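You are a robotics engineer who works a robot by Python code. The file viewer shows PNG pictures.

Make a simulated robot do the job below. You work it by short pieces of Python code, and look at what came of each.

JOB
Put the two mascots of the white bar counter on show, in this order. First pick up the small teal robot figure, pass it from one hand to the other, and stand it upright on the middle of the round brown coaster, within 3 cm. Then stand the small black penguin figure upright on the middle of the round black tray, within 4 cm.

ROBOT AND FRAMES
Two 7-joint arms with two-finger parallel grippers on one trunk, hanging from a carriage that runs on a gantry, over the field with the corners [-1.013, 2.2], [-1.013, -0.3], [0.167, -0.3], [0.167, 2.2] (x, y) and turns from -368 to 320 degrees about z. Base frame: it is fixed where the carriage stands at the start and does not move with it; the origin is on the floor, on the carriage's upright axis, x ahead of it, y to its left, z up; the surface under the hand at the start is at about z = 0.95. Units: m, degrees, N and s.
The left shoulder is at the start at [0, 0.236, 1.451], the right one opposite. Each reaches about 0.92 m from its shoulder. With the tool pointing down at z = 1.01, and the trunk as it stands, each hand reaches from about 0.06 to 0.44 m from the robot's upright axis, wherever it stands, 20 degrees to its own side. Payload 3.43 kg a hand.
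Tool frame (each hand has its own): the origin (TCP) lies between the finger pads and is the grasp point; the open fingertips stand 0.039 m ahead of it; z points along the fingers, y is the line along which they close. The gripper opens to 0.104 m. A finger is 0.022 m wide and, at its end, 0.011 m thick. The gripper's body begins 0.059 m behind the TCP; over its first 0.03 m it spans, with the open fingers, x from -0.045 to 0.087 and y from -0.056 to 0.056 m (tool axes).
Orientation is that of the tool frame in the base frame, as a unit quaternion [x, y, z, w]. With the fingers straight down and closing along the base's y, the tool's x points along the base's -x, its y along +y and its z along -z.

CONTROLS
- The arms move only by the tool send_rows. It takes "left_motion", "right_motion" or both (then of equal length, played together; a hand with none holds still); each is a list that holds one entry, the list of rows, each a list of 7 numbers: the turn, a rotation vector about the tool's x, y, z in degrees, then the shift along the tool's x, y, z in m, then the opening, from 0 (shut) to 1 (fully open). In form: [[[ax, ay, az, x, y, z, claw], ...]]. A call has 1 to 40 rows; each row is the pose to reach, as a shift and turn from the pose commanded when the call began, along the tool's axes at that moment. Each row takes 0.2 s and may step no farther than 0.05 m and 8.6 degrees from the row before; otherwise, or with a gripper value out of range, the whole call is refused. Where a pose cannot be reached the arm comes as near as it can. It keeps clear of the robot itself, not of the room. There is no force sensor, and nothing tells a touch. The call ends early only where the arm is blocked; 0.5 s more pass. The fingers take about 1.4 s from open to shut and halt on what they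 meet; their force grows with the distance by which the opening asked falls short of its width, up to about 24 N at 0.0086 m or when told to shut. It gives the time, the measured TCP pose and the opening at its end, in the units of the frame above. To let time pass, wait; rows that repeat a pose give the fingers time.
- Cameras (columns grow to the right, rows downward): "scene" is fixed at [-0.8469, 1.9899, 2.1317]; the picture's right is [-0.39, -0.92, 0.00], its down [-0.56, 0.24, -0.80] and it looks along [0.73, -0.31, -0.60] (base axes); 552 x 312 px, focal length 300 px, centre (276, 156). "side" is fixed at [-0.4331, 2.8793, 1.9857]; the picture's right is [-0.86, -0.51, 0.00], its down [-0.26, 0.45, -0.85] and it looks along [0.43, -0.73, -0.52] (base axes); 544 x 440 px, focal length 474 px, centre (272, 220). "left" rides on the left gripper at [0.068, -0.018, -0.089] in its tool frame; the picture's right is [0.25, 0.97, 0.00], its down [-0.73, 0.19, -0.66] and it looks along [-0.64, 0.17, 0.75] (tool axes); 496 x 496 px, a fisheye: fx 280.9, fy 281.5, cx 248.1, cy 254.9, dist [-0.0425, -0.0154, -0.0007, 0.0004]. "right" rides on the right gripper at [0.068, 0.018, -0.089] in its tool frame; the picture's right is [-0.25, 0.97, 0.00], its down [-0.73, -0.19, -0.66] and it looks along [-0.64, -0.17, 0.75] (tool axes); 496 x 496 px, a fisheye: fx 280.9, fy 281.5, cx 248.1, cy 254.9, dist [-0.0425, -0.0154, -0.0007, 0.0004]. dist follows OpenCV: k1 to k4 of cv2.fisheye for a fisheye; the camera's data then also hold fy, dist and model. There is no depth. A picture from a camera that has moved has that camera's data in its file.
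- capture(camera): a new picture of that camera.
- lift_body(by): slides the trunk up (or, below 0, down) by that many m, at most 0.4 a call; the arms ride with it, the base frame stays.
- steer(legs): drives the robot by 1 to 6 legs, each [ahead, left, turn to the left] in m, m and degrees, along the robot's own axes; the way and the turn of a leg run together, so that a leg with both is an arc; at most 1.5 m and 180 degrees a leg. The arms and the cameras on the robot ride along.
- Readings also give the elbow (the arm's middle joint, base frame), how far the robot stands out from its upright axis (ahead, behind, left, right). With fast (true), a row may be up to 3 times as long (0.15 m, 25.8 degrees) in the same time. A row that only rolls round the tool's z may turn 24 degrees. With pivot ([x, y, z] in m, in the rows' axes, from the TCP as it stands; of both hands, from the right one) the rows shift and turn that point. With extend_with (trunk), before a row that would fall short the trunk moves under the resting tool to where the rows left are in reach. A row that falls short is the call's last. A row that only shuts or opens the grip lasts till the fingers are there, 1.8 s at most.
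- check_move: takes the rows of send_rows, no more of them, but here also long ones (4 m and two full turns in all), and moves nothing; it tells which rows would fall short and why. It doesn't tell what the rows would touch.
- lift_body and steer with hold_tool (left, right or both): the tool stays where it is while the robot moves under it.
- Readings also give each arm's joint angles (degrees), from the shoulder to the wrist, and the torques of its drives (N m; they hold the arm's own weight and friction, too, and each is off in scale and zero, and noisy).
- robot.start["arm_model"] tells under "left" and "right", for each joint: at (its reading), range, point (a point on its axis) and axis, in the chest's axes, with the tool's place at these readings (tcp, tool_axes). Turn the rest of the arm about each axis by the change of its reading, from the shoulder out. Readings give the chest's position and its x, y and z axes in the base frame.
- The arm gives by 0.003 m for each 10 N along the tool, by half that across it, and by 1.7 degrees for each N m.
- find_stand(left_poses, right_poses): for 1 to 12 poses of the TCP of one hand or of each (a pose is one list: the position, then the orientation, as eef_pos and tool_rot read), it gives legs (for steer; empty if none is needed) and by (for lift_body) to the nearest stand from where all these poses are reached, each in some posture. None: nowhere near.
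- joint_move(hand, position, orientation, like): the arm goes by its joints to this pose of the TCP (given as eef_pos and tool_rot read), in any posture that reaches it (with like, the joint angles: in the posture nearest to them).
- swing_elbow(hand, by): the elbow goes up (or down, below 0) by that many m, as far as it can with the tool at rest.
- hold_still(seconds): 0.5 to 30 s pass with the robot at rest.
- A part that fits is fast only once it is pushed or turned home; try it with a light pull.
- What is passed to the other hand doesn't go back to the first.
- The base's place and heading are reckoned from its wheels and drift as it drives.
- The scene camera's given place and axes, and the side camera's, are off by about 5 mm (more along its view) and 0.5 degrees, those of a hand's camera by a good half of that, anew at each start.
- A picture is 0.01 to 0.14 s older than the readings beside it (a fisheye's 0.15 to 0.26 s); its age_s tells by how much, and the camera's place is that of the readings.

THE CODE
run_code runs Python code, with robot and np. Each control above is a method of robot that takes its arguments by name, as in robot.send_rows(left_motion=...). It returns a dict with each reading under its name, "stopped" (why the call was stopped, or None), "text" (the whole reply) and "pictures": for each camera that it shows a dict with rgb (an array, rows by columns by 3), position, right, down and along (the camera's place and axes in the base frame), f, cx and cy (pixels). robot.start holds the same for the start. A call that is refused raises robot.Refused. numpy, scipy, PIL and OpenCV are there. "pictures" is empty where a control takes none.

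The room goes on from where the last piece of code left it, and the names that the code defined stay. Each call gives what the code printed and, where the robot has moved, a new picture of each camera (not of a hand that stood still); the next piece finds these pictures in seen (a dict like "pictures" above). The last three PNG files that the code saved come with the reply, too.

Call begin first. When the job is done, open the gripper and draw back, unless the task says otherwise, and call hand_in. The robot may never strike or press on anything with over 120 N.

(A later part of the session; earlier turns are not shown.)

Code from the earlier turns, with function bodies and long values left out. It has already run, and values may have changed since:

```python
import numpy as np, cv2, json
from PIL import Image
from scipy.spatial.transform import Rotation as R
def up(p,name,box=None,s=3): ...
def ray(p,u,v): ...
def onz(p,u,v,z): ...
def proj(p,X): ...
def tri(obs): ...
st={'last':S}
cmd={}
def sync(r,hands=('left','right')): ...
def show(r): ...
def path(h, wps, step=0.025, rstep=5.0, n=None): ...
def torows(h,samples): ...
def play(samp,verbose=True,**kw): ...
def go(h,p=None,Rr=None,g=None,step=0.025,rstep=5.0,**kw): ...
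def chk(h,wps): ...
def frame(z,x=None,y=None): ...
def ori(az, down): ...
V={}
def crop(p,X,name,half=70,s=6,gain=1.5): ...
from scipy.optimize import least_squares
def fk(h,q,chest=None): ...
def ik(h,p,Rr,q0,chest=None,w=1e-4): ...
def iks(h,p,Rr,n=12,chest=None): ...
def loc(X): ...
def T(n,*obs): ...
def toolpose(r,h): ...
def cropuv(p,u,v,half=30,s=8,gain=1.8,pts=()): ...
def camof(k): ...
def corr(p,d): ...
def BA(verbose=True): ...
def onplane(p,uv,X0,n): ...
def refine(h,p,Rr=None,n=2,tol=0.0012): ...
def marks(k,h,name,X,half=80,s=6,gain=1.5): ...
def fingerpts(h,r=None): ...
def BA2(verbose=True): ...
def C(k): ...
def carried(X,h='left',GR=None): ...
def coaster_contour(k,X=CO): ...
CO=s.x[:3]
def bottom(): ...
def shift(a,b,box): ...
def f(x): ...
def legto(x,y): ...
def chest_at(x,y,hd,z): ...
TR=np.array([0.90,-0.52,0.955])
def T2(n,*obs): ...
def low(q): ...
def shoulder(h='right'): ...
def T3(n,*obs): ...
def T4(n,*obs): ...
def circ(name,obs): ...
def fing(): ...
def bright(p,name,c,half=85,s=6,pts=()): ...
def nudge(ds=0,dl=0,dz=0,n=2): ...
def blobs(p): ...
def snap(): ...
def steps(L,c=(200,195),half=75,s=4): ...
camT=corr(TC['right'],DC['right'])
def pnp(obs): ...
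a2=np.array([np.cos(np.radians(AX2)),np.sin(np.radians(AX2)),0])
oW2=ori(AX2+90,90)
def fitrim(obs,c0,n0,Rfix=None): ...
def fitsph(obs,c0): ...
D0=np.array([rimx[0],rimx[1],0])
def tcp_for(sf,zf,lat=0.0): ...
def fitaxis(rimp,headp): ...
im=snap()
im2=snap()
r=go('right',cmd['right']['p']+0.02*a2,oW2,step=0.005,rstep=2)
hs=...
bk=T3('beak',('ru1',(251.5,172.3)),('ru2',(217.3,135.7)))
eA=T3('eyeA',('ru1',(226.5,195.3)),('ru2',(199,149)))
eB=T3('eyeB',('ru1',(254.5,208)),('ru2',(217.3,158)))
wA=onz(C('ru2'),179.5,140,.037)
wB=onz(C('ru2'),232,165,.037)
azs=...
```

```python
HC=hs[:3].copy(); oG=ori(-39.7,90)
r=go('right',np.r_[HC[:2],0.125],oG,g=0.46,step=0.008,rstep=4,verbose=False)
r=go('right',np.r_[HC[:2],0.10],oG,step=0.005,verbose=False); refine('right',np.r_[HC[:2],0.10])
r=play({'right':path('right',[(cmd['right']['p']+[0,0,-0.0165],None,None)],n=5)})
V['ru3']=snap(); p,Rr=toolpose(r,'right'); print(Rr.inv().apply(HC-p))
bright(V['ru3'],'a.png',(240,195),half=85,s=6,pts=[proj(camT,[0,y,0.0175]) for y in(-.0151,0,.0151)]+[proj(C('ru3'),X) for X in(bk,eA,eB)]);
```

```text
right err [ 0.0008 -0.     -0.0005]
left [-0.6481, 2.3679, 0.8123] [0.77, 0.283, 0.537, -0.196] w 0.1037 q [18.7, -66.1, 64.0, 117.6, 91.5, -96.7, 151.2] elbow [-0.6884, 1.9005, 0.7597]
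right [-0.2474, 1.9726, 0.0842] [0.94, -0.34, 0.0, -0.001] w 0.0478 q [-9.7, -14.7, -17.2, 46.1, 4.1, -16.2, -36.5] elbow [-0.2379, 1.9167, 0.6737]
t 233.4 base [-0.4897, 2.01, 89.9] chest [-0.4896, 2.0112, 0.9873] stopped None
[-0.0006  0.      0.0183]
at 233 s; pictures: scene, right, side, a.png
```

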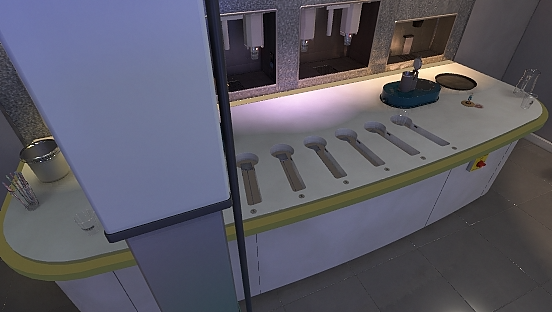

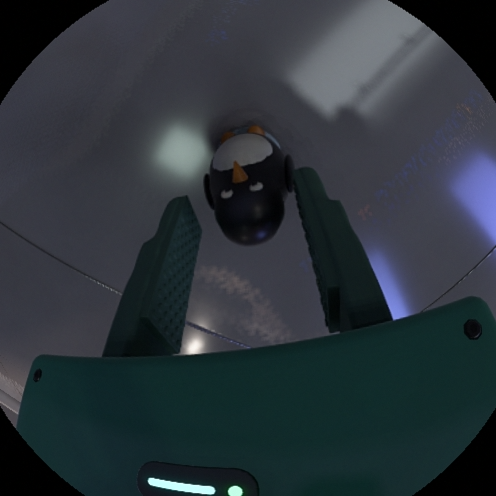

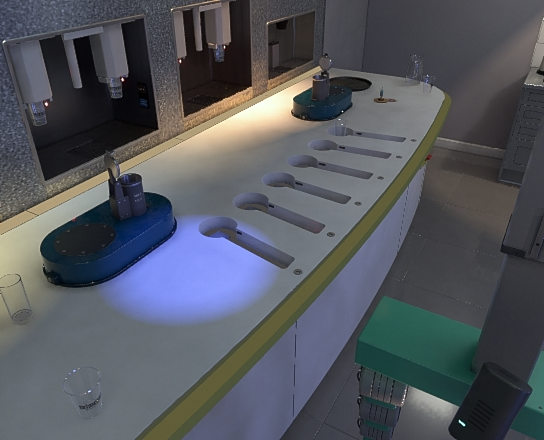

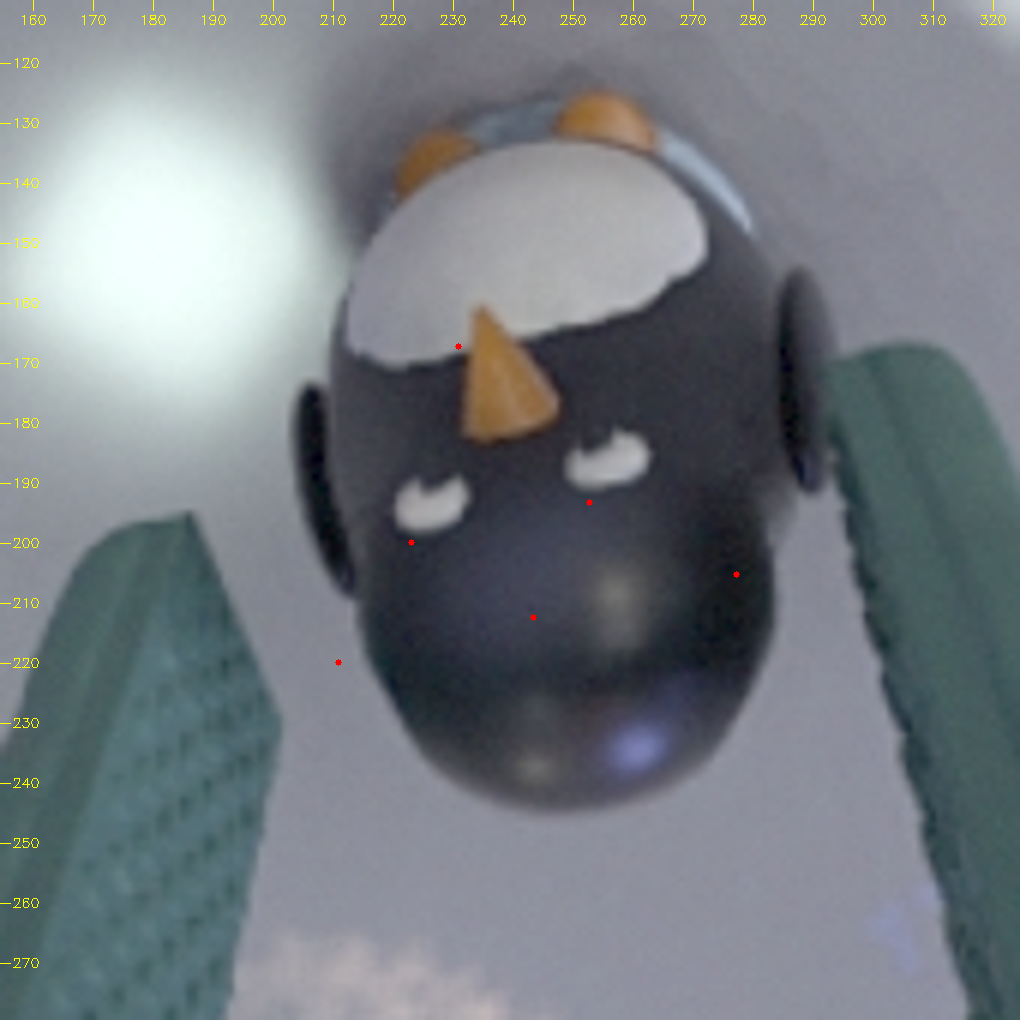

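```python
RG=oG
MP={n:RG.inv().apply(X-HC) for n,X in(('bk',bk),('eA',eA),('eB',eB))}; print(MP)
def headfit(sil,feat,free_rot=False):
    rs=[ray(camT,*q) for q in sil]
    def f(x):
        Rr=R.from_rotvec(x[3:])
        return np.r_[[2300*(np.linalg.norm(np.cross(x[:3]-o,d))-.0151) for o,d in rs],np.concatenate([proj(camT,x[:3]+Rr.apply(MP[n]))-q for n,q in feat.items()]),x[3:5]*(1 if free_rot else 200)]
    s=least_squares(f,[0,0,.018,0,0,0],x_scale=[.003]*3+[.1]*3); print('head in tool',s.x[:3],'rot',np.round(np.degrees(s.x[3:]),1),'rms',np.sqrt(np.mean(s.fun**2))); return s.x
x=headfit([(214.5,213),(219,227),(229,239.5),(247,245.5),(266,240),(279,226),(283.7,209)],{'bk':(234.7,160.3),'eA':(226.5,193.5),'eB':(255.8,186.3)})
print(fitsph({'ru1':[(187.5,222),(191,237),(201,251),(222,258.3),(243,253),(256,238),(260,220)],'ru3':[(214.5,213),(219,227),(229,239.5),(247,245.5),(266,240),(279,226),(283.7,209)]},HC))
```

```text
{'bk': array([ 0.0239, -0.0001,  0.0025]), 'eA': array([ 0.0134, -0.0062, -0.0045]), 'eB': array([ 0.0132,  0.0064, -0.0044])}
head in tool [-0.0007  0.0022  0.019 ] rot [ 0.  -0.   0.4] rms 0.3993701393226013
sphere [-0.2496  1.9729  0.0611  0.0159] rms 0.5579461822186778
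[-0.2496  1.9729  0.0611  0.0159]
at 233 s; pictures: none, as the robot has not moved
```

```python
r=play({'right':path('right',[(cmd['right']['p']+oG.apply([-0.0005,0.0021,0.002]),None,None)],n=2)},verbose=False)
r=play({'right':path('right',[(None,None,0.36)],n=1)},verbose=False)
V['ru4']=snap(); print(r['right_width'])
for g in(0.32,0.28,0.23):
    r=play({'right':path('right',[(None,None,g)],n=2)},verbose=False); print(g,g*.104,r['right_width'])
V['ru5']=snap(); show(r)
Image.fromarray(np.hstack([bright(V['ru4'],None,(245,195),half=75,s=4),bright(V['ru5'],None,(245,195),half=75,s=4)])).save('a.png')
```

```text
0.0378
0.32 0.03328 0.0336
0.28 0.02912 0.0324
0.23 0.02392 0.0324
left [-0.648, 2.3681, 0.8123] [0.77, 0.283, 0.537, -0.196] w 0.1037 q [18.7, -66.1, 64.0, 117.6, 91.5, -96.7, 151.2] elbow [-0.6884, 1.9005, 0.7597]
right [-0.2489, 1.9714, 0.0812] [0.94, -0.34, 0.0, -0.001] w 0.0324 q [-7.3, -13.5, -17.4, 43.9, 3.8, -14.9, -39.3] elbow [-0.2408, 1.9237, 0.6697]
t 237.8 base [-0.4897, 2.01, 89.9] chest [-0.4896, 2.0115, 0.9873] stopped None
at 238 s; pictures: scene, right, side, a.png
```

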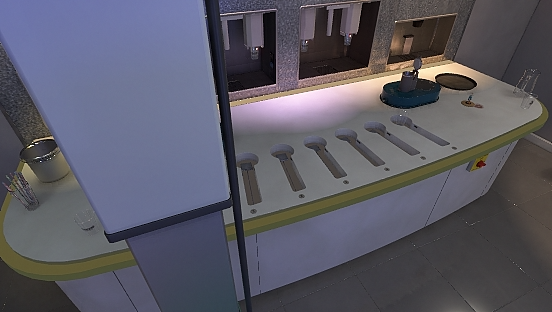

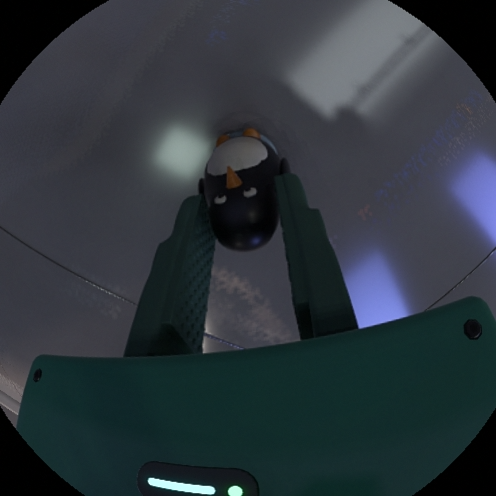

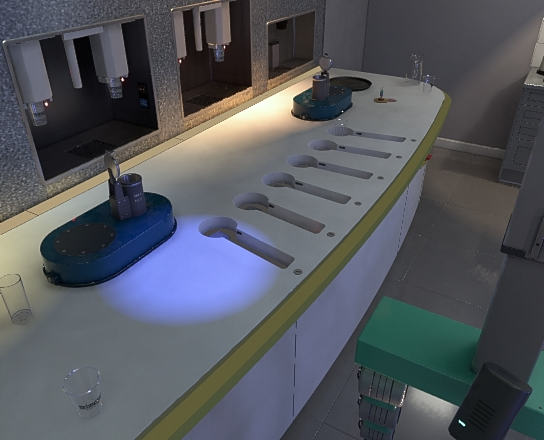

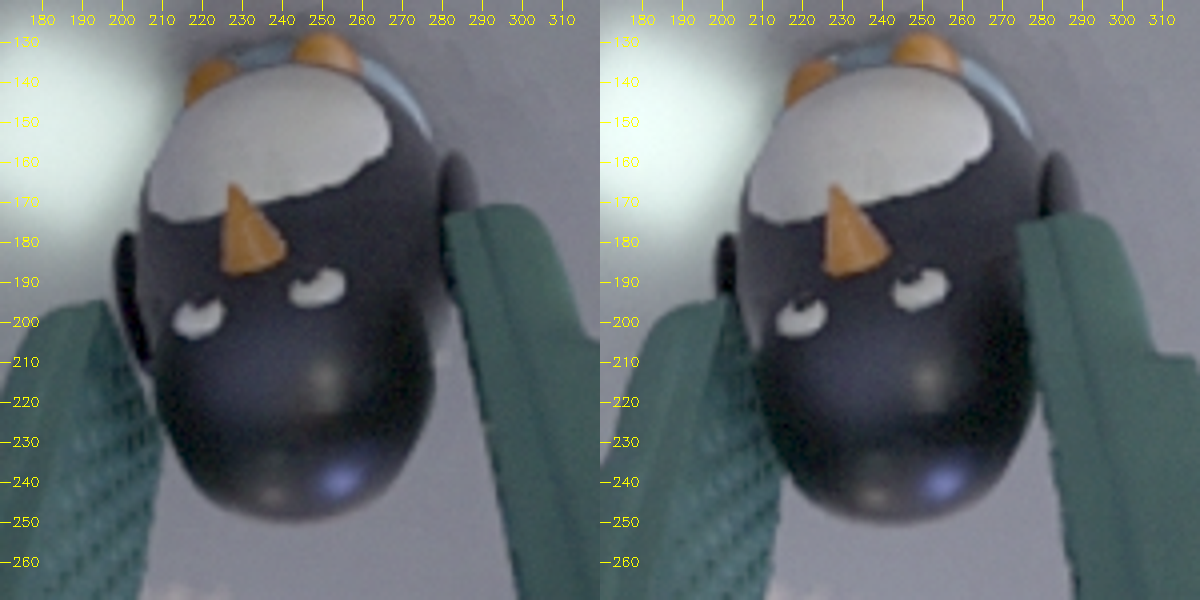

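```python
BX=(210,168,262,206); BB=(215,126,265,150)
r=nudge(0,0,0.006,n=3)
for t in(0.5,5,10,15):
    r=robot.hold_still(seconds=t); st['last']=r; im=snap()
    print(r['clock'],r['right_width'],r['right_eef_pos'],'face',shift(V['ru5'],im,BX),'feet',shift(V['ru5'],im,BB))
bright(im,'a.png',(245,195),half=75,s=6);
```

```text
239.4 0.0324 [-0.2507, 1.9712, 0.0889] face [0.01 0.05] feet [ 0.06 -0.23]
244.4 0.0324 [-0.2506, 1.9711, 0.0889] face [0.02 0.  ] feet [ 0.12 -0.18]
254.4 0.0324 [-0.2506, 1.9711, 0.0889] face [ 0.01 -0.05] feet [ 0.13 -0.11]
269.4 0.0324 [-0.2506, 1.9711, 0.0889] face [-0.02 -0.1 ] feet [ 0.18 -0.07]
at 269 s; pictures: scene, right, side, a.png
```

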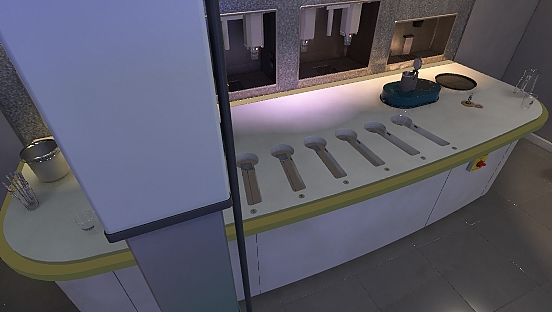

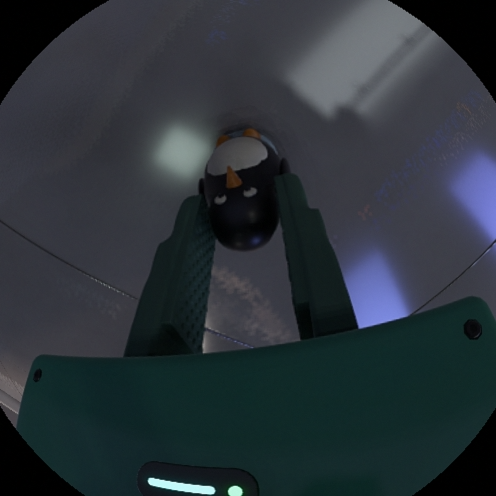

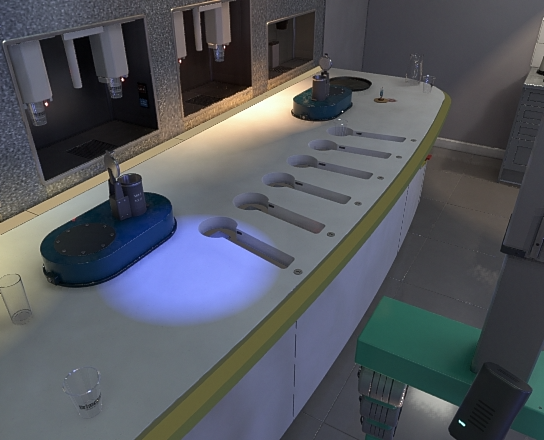

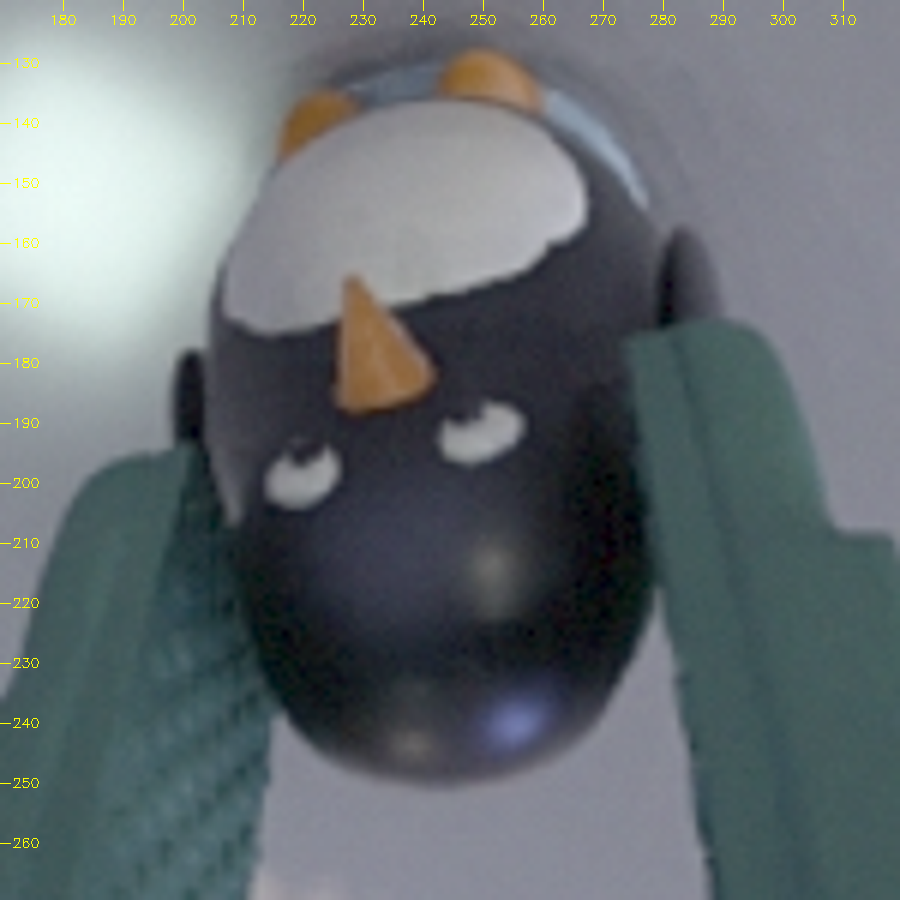

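```python
def status(tag=''):
    im=snap(); r=st['last']; f=shift(V['ru5'],im,BX); b=shift(V['ru5'],im,BB); print(tag,r['clock'],r['right_width'],r['right_eef_pos'],'face',f,'feet',b)
    return r['right_width']>0.029 and abs(f).max()<4
p0=cmd['right']['p'].copy()
for name,dv in(('y',np.array([0,-.045,0.004])),('x',np.array([.035,-.02,0.004])),('z',np.array([0,0,0.02]))):
    r=play({'right':path('right',[(p0+dv,None,None),(p0,None,None),(p0+dv,None,None),(p0,None,None)],step=0.018,rstep=5)},verbose=False)
    if not status(name): break
```

```text
y 272.2 0.0324 [-0.2489, 1.9725, 0.0889] face [-0.02 -0.18] feet [ 0.17 -0.04]
x 275.4 0.0324 [-0.2496, 1.9706, 0.0891] face [ 0.   -0.25] feet [ 0.2  -0.07]
z 278.2 0.0324 [-0.2501, 1.9711, 0.0894] face [ 0.01 -0.28] feet [ 0.18 -0.07]
at 278 s; pictures: scene, side
```

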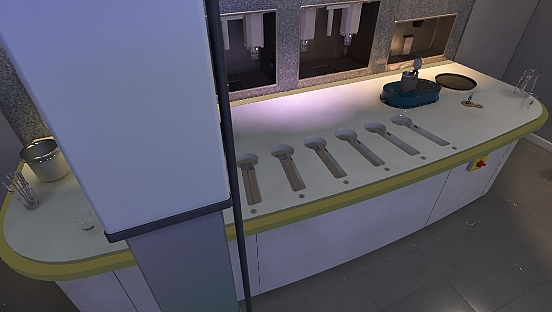

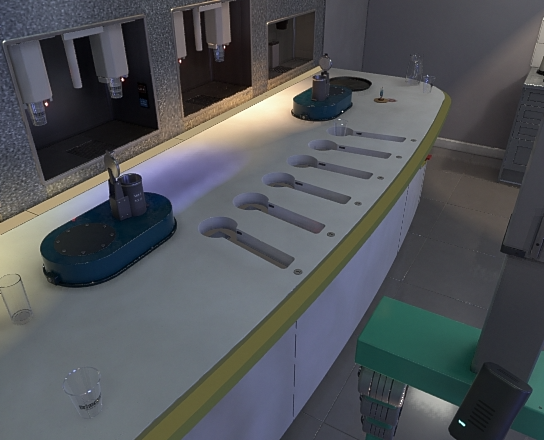

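```python
sh=shoulder(); p=np.array(st['last']['right_eef_pos']); d=(sh-p)*[1,1,0]; d/=np.linalg.norm(d); print(d,st['last']['right_joint angles'])
oC=ori(270,90)
wps=[(np.r_[(sh+0.0*d)[:2],0.098],oG),(np.r_[(sh+0.07*d)[:2],0.10],ori(-65,90)),(np.r_[sh[:2]+[0,0.12],0.102],oC)]
t=chk('right',wps);print(t)
if t.startswith('every'):
    r=play({'right':path('right',[(p,o,None) for p,o in wps],step=0.008,rstep=3)})
    if status('moved'):
        r=robot.steer(legs=[legto(-0.70,1.10)]); sync(r); show(r); status('drive')
```

```text
[-0.0944  0.9955  0.    ] [-5.3, -17.6, -15.4, 48.7, 4.6, -18.2, -40.4]
every row is in reach
left [-0.648, 2.368, 0.8123] [0.77, 0.283, 0.537, -0.195] w 0.1037 q [18.7, -66.1, 64.0, 117.6, 91.5, -96.7, 151.2] elbow [-0.6884, 1.9005, 0.7597]
right [-0.2535, 2.1333, 0.1025] [0.708, -0.707, -0.001, 0.0] w 0.0324 q [0.1, -8.0, -9.8, 48.2, 9.2, -35.2, 8.7] elbow [-0.2543, 1.9736, 0.6616]
t 283.5 base [-0.4897, 2.01, 89.9] chest [-0.4896, 2.0113, 0.9871] stopped None
moved 283.5 0.0324 [-0.2535, 2.1333, 0.1025] face [-0.02 -0.3 ] feet [-1.18 -0.92]
left [-0.8523, 1.4742, 0.812] [0.769, 0.286, 0.537, -0.198] w 0.1037 q [18.7, -66.1, 64.0, 117.6, 91.5, -96.7, 151.2] elbow [-0.8879, 1.005, 0.759]
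right [-0.4553, 1.2449, 0.1033] [0.712, -0.702, -0.002, -0.001] w 0.0324 q [0.0, -7.9, -9.8, 48.1, 9.2, -35.1, 8.7] elbow [-0.4536, 1.085, 0.6602]
t 289.0 base [-0.6885, 1.1188, 90.4] chest [-0.6903, 1.1201, 0.9856] stopped None
drive 289.0 0.0324 [-0.4553, 1.2449, 0.1033] face [-0.09 -0.24] feet [-0.92 -0.7 ]
at 289 s; pictures: scene, right, left, side
```

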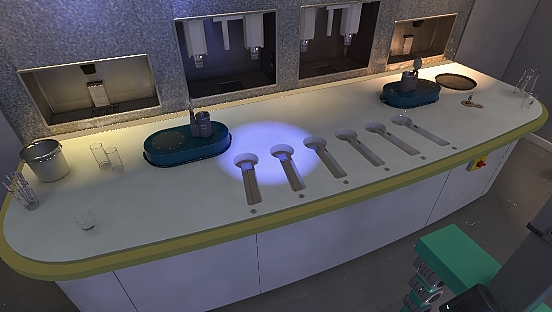

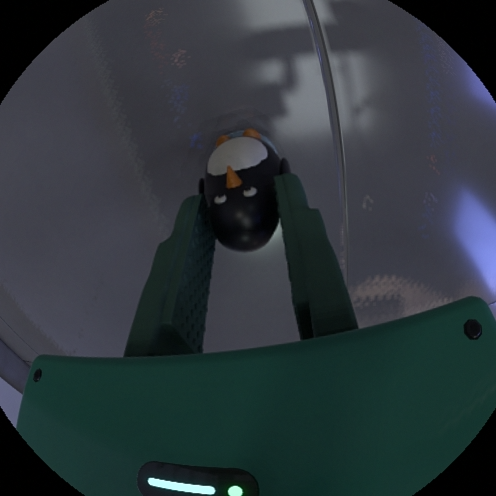

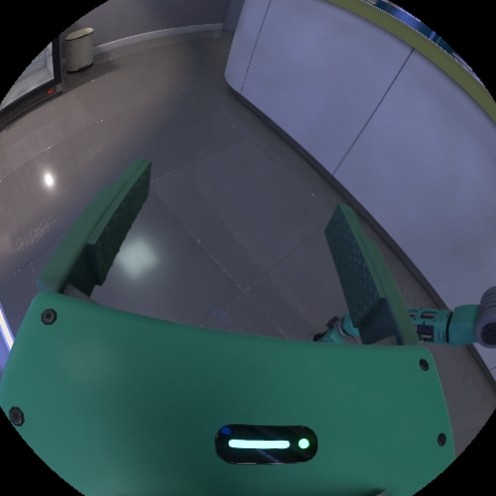

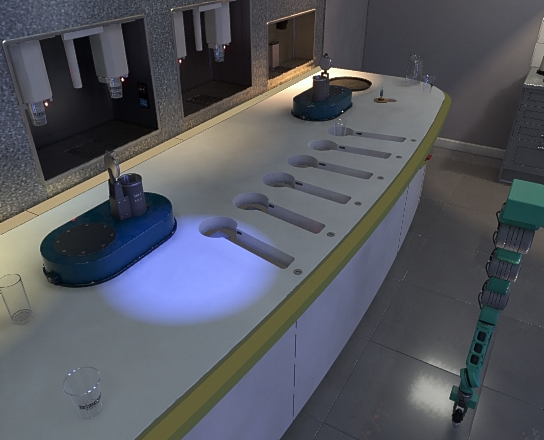

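```python
for by in(0.04,0.25,0.28):
    r=robot.lift_body(by=by); sync(r)
    if not status('lift'): break
show(r)
sh=shoulder()
wps=[(np.r_[sh[:2]+[0,0.26],0.76],oC),(np.r_[sh[:2]+[0,0.40],0.92],oC),(np.r_[sh[:2]+[0,0.42],1.17],oC)]
print(chk('right',wps)); q=r['right_joint angles']
for p,o in wps:
    q,e=ik('right',p,o,q); print(np.round(q),round(e,4),np.round(fk('right',q)[2][3],2))
```

```text
lift 290.1 0.0324 [-0.4549, 1.2435, 0.143] face [-0.1  -0.24] feet [-0.62 -0.33]
lift 293.7 0.0324 [-0.4557, 1.2436, 0.3924] face [-0.08 -0.28] feet [-0.24  0.06]
lift 297.7 0.0321 [-0.4558, 1.244, 0.6725] face [ 0.02 -0.29] feet [-0.21 -0.1 ]
left [-0.8533, 1.4734, 1.3818] [0.769, 0.287, 0.536, -0.198] w 0.1037 q [18.8, -66.2, 64.3, 117.6, 91.6, -97.0, 151.4] elbow [-0.8857, 1.0062, 1.3274]
right [-0.4558, 1.244, 0.6725] [0.712, -0.702, -0.002, -0.001] w 0.0321 q [-0.2, -8.7, -9.3, 48.8, 9.3, -35.7, 9.1] elbow [-0.4527, 1.0845, 1.2282]
t 297.7 base [-0.6885, 1.1188, 90.4] chest [-0.6901, 1.1194, 1.5542] stopped None
every row is in reach
[  1. -10.   0.  63.  17. -62.  17.] 0.0 [-0.45  1.1   1.23]
[  1.  -6.  10.  75.  29. -96.  29.] 0.0 [-0.45  1.16  1.24]
[   1.  -18.   45.   85.   60. -148.   60.] 0.0 [-0.45  1.18  1.27]
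at 298 s; pictures: scene, right, left, side
```

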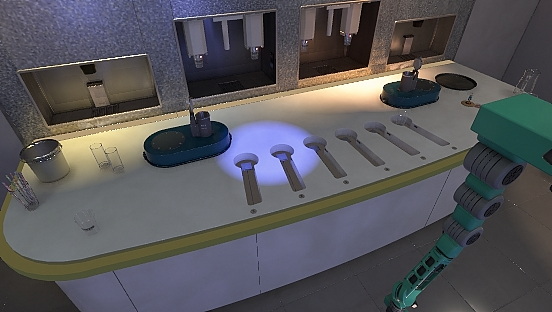

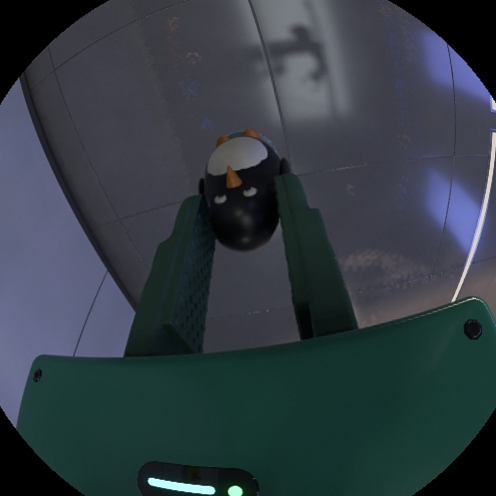

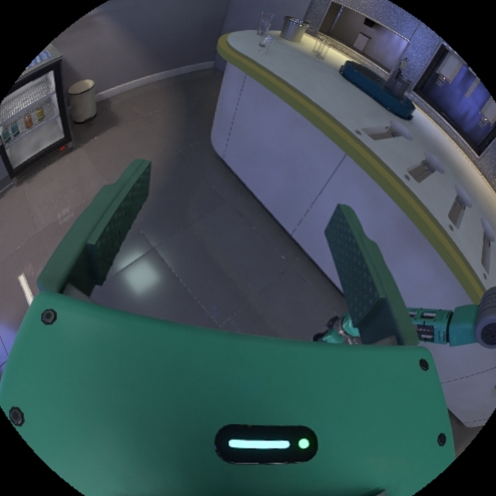

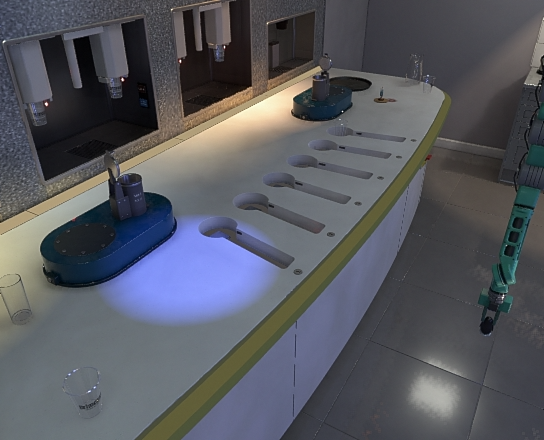

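```python
for p,o in wps:
    r=go('right',p,o,step=0.012,verbose=False)
    if not status('arm'): break
show(r)
```

```text
arm 301.0 0.0321 [-0.4544, 1.3835, 0.7599] face [ 0.16 -0.42] feet [-0.18 -0.27]
arm 305.1 0.0321 [-0.4525, 1.5234, 0.9178] face [ 0.5  -0.72] feet [ 0.76 -0.9 ]
arm 309.8 0.0321 [-0.4543, 1.5427, 1.169] face [ 0.27 -0.56] feet [ 0.62 -0.04]
left [-0.8532, 1.4732, 1.3822] [0.769, 0.287, 0.536, -0.198] w 0.1037 q [18.8, -66.3, 64.7, 117.7, 91.7, -97.2, 151.8] elbow [-0.8879, 1.0086, 1.3245]
right [-0.4543, 1.5427, 1.169] [-0.706, 0.708, 0.0, 0.0] w 0.0321 q [0.6, -16.8, 43.8, 85.9, 60.6, -148.4, 60.8] elbow [-0.4555, 1.1824, 1.2731]
t 309.8 base [-0.6885, 1.1188, 90.4] chest [-0.689, 1.1174, 1.552] stopped None
at 310 s; pictures: scene, right, side
```

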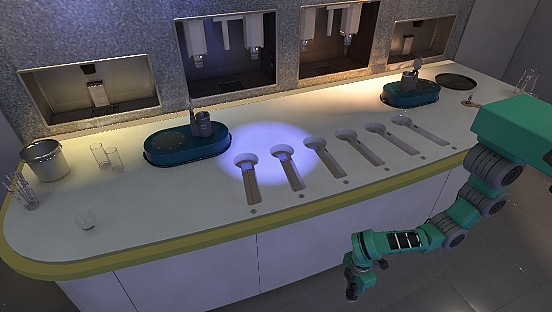

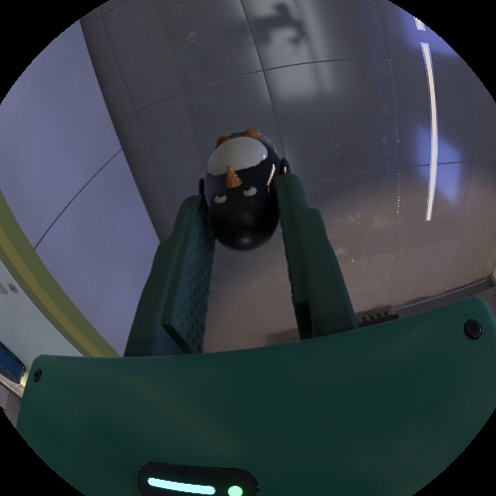

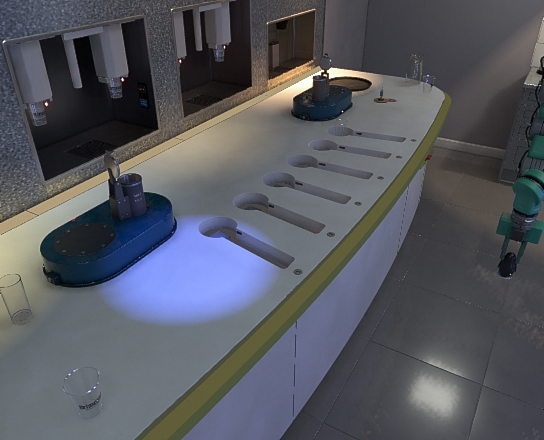

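```python
r=robot.steer(legs=[[0,0,-20]]); sync(r)
if status('turn'):
    r=robot.steer(legs=[[0,0,-r['robot x, y, heading'][2]]]); sync(r)
    if status('turn'):
        r=robot.steer(legs=[legto(-0.04,0.9)]); sync(r); status('in')
show(r)
```

```text
turn 311.4 0.0321 [-0.3213, 1.4354, 1.1678] face [-1.17 -0.59] feet [ 1.15 -1.44]
turn 314.7 0.0321 [-0.2679, 0.879, 1.1679] face [ 0.48 -1.12] feet [-4.38 -3.21]
in 318.4 0.0321 [0.3496, 0.6539, 1.1682] face [-0.48 -0.44] feet [-16.58   5.36]
left [0.2875, 1.0528, 1.3822] [0.744, -0.345, 0.518, 0.242] w 0.1037 q [18.7, -66.3, 64.7, 117.6, 91.6, -97.1, 151.8] elbow [-0.1793, 1.0947, 1.3265]
right [0.3496, 0.6539, 1.1682] [0.01, 1.0, 0.0, 0.001] w 0.0321 q [0.6, -16.8, 43.7, 85.9, 60.5, -148.4, 60.7] elbow [-0.0137, 0.6569, 1.2711]
t 318.4 base [-0.0714, 0.8985, 0.0] chest [-0.0712, 0.8949, 1.5525] stopped None
at 318 s; pictures: scene, right, left, side
```

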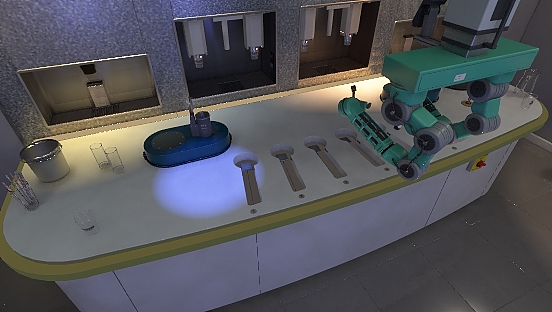

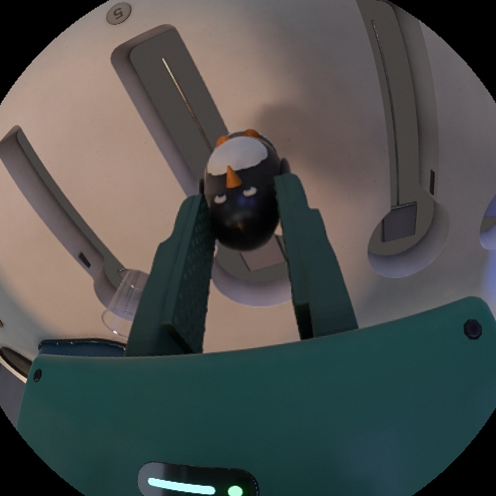

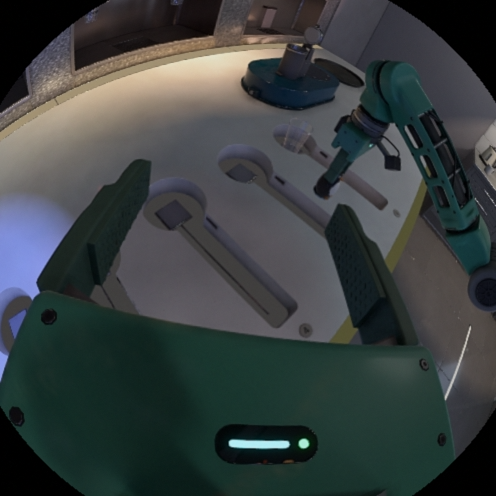

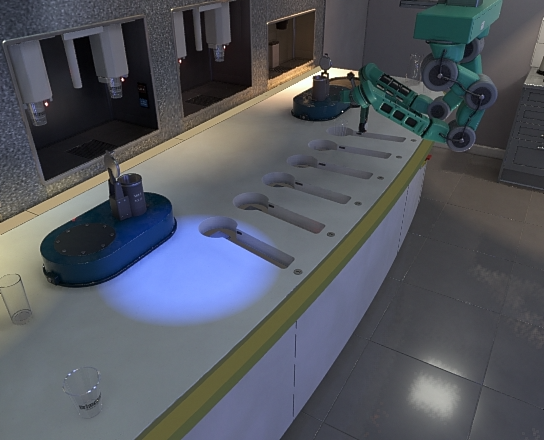

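```python
r=robot.steer(legs=[legto(-0.02,-0.18)]); sync(r); status('along'); show(r)
V['rt1']=snap(); V['lt1']=robot.capture(camera='left')['pictures']['left']
def over(k,name,pts,s=2):
    a=np.array(Image.fromarray(np.clip(V[k]['rgb']*1.5,0,255).astype(np.uint8)).resize((496*s,496*s),Image.BICUBIC))
    for X in pts:
        q=proj(C(k),X); cv2.circle(a,(int((q[0]+.5)*s),int((q[1]+.5)*s)),3,(255,0,0),-1)
    Image.fromarray(a).save(name)
pts=[CO,CO+[0,0,.09],TR,np.array([.352,-.678,.95]),np.array([.53,-.869,.95])]
over('rt1','a.png',pts);over('lt1','b.png',pts)
```

```text
along 323.9 0.0321 [0.4133, -0.3928, 1.168] face [-0.43 -0.5 ] feet [-6.    5.31]
left [0.3409, 0.0054, 1.3829] [0.748, -0.338, 0.52, 0.236] w 0.1037 q [18.7, -66.3, 64.7, 117.7, 91.6, -97.1, 151.8] elbow [-0.1242, 0.035, 1.3221]
right [0.4133, -0.3928, 1.168] [-0.002, 1.0, 0.001, 0.0] w 0.0321 q [0.6, -16.8, 43.8, 85.9, 60.5, -148.4, 60.7] elbow [0.054, -0.3983, 1.2717]
t 323.9 base [-0.0139, -0.1582, 0.9] chest [-0.0125, -0.1616, 1.5538] stopped None
at 324 s; pictures: scene, right, left, side, a.png, b.png
```

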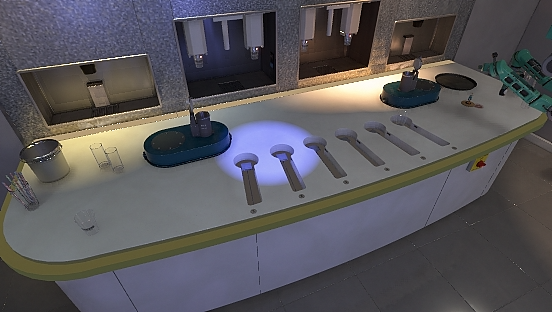

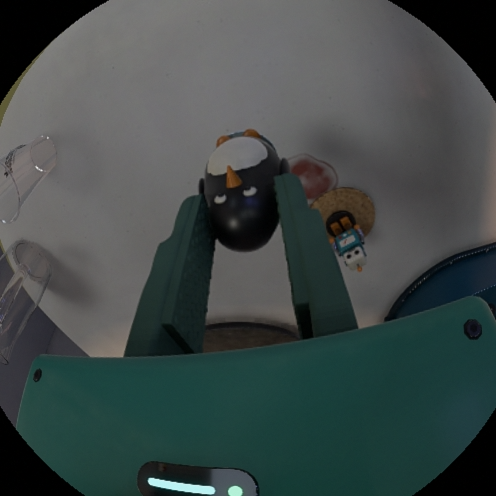

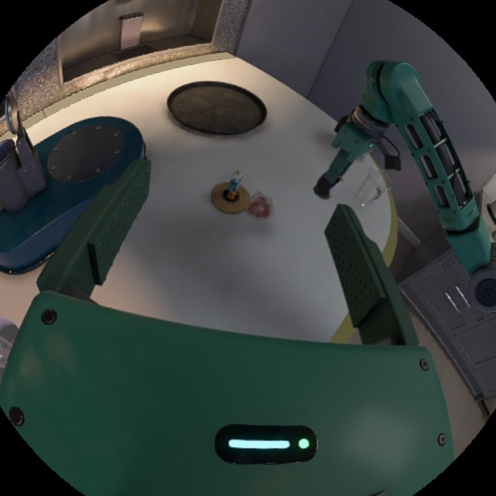

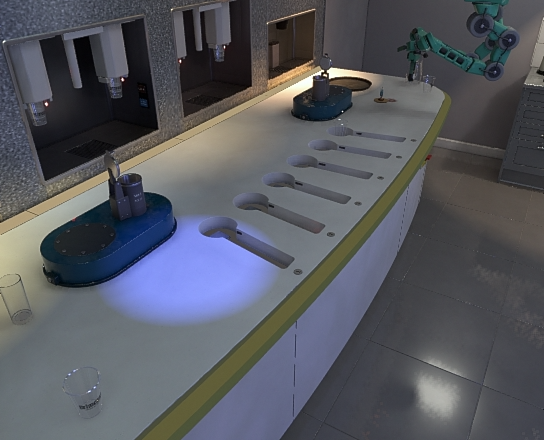

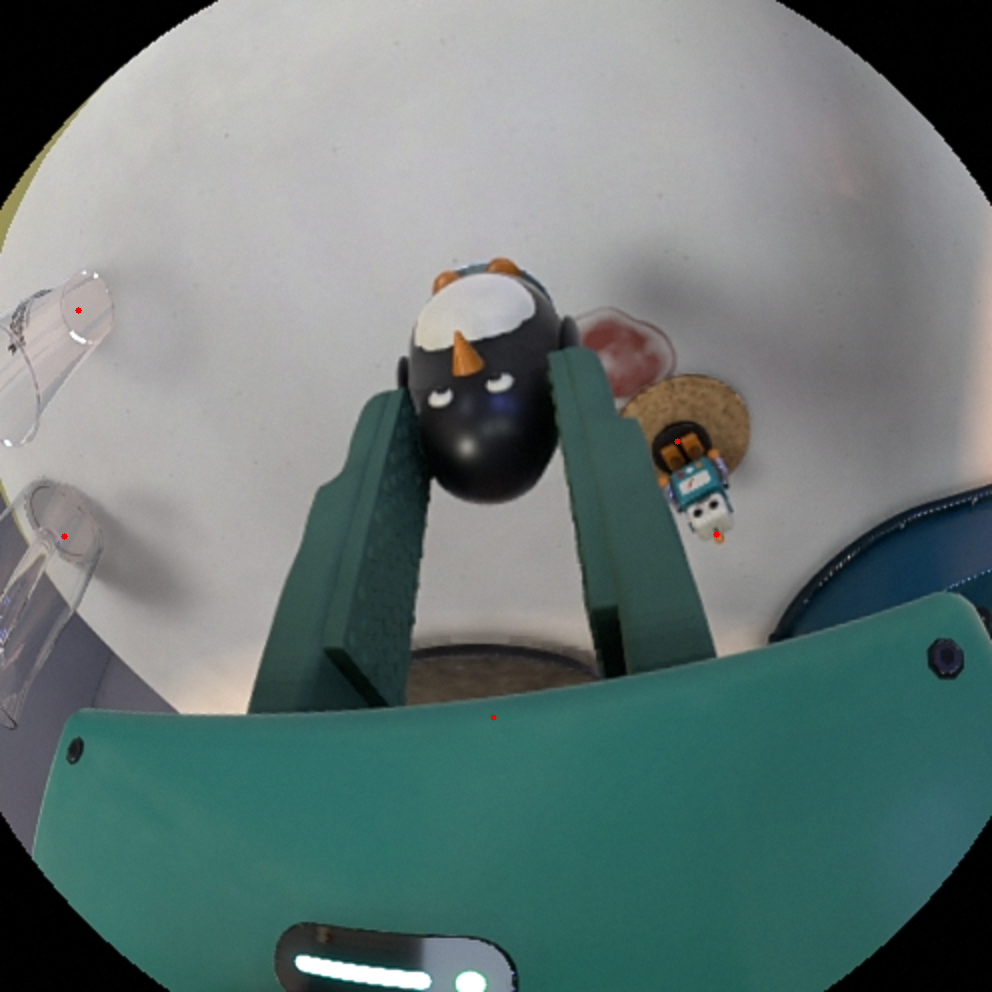

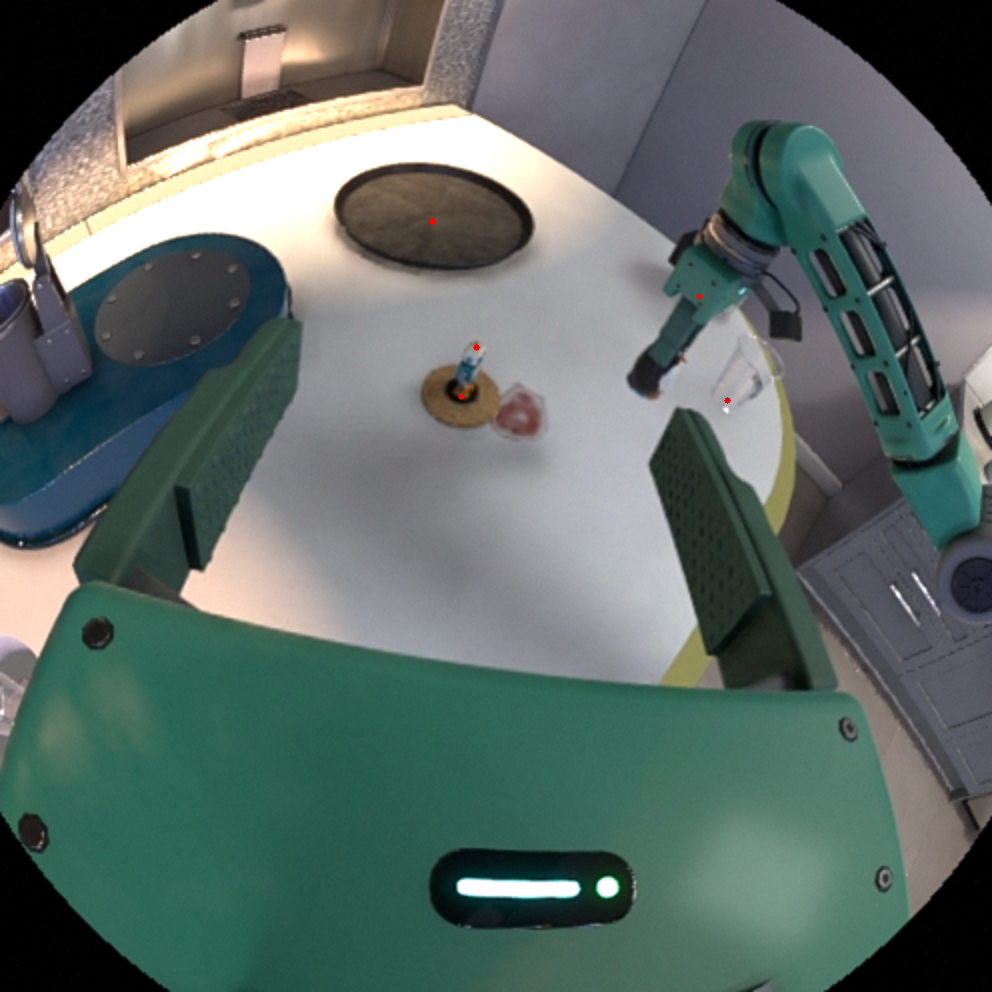

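```python
r=robot.steer(legs=[legto(0.03,-0.275)]); sync(r)
r=robot.steer(legs=[legto(0.155,-0.285)]); sync(r); status('corner')
r=go('right',[0.66,-0.52,1.165],ori(180,90),step=0.012,verbose=False)
r=robot.steer(legs=[[0,0,33]],hold_tool='right'); sync(r); status('turned'); show(r)
V['rt2']=snap(); V['lt2']=robot.capture(camera='left')['pictures']['left']
oP=ori(180,90)
wps=[([0.90,-0.52,1.13],oP),([0.90,-0.52,1.03],oP)]
print(chk('right',wps)); q=r['right_joint angles']
for p,o in wps:
    q,e=ik('right',np.array(p),o,q); print(np.round(q),round(e,4),np.round(fk('right',q)[2][3],2))
```

```text
corner 326.8 0.0321 [0.5752, -0.5172, 1.1679] face [-0.45 -0.54] feet [-13.5    7.92]
turned 334.9 0.0321 [0.6534, -0.5315, 1.1657] face [-0.41 -0.55] feet [-14.98   9.09]
left [0.3638, 0.0435, 1.3825] [0.812, -0.121, 0.565, 0.086] w 0.1037 q [18.7, -66.8, 65.8, 117.6, 91.7, -97.5, 152.5] elbow [-0.0485, -0.174, 1.3238]
right [0.6534, -0.5315, 1.1657] [0.012, 1.0, 0.001, 0.001] w 0.0321 q [40.2, -27.6, 48.6, 92.3, 61.1, -149.0, 55.1] elbow [0.2947, -0.4855, 1.2662]
t 334.9 base [0.1461, -0.287, 32.8] chest [0.1491, -0.2846, 1.547] stopped None
every row is in reach
[  36.   36.   16.   43.   39. -117.   36.] 0.0 [ 0.52 -0.5   1.35]
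[ 36.  46.   2.  31.  28. -94.  25.] 0.0 [ 0.54 -0.5   1.36]
at 335 s; pictures: scene, right, left, side
```

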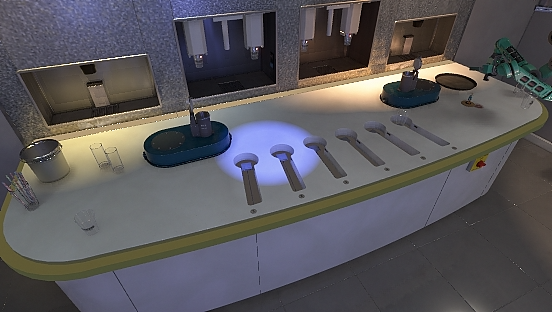

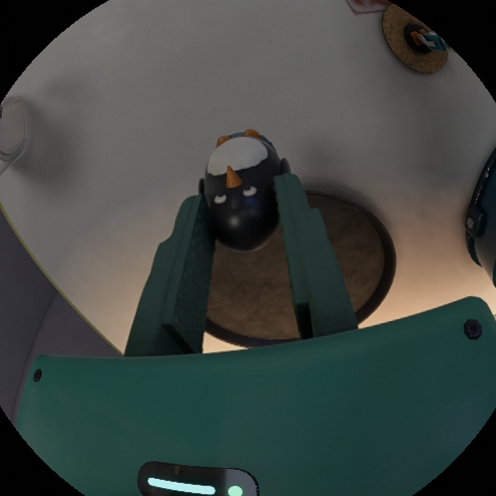

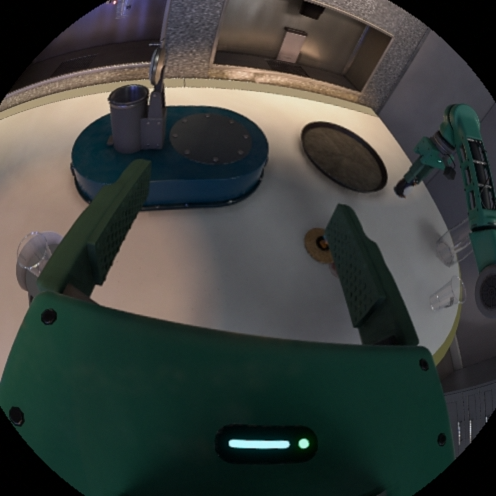

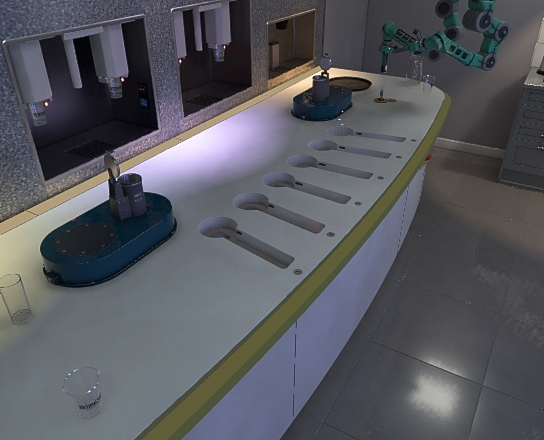

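```python
r=robot.lift_body(by=-0.05); sync(r)
r=go('right',[0.895,-0.525,1.11],oP,step=0.012); status('over')
V['rt3']=snap(); V['lt3']=robot.capture(camera='left')['pictures']['left']
def full(k,name,box,s):
    a=np.array(Image.fromarray(np.clip((V[k]['rgb']/255.)**0.7*300,0,255).astype(np.uint8)).crop(box).resize((int((box[2]-box[0])*s),int((box[3]-box[1])*s)),Image.BICUBIC))
    for x in range(box[0]//20*20+20,box[2],20):
        X=int((x-box[0]+.5)*s); cv2.line(a,(X,0),(X,8),(255,255,0),1); cv2.putText(a,str(x),(X-12,20),0,.38,(255,255,0),1)
    for y in range(box[1]//20*20+20,box[3],20):
        Y=int((y-box[1]+.5)*s); cv2.line(a,(0,Y),(8,Y),(255,255,0),1); cv2.putText(a,str(y),(10,Y+4),0,.38,(255,255,0),1)
    Image.fromarray(a).save(name)
full('rt3','a.png',(20,0,480,360),2.5); full('rt2','b.png',(180,170,420,360),4); full('lt2','c.png',(290,110,400,205),9)
```

```text
left [0.364, 0.043, 1.3329] [0.811, -0.12, 0.566, 0.084] w 0.1037 q [18.8, -66.8, 66.3, 117.6, 91.8, -97.8, 153.0] elbow [-0.0461, -0.176, 1.27]
right [0.8964, -0.5259, 1.1099] [0.0, 1.0, -0.001, -0.001] w 0.0321 q [36.7, 33.0, 23.7, 42.7, 43.0, -123.6, 39.0] elbow [0.5199, -0.4997, 1.3004]
t 340.7 base [0.1461, -0.287, 32.8] chest [0.1504, -0.2856, 1.4942] stopped None
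over 340.7 0.0321 [0.8964, -0.5259, 1.1099] face [-0.35 -0.4 ] feet [-5.66 -3.43]
at 341 s; pictures: scene, right, left, side, a.png, b.png, c.png
```

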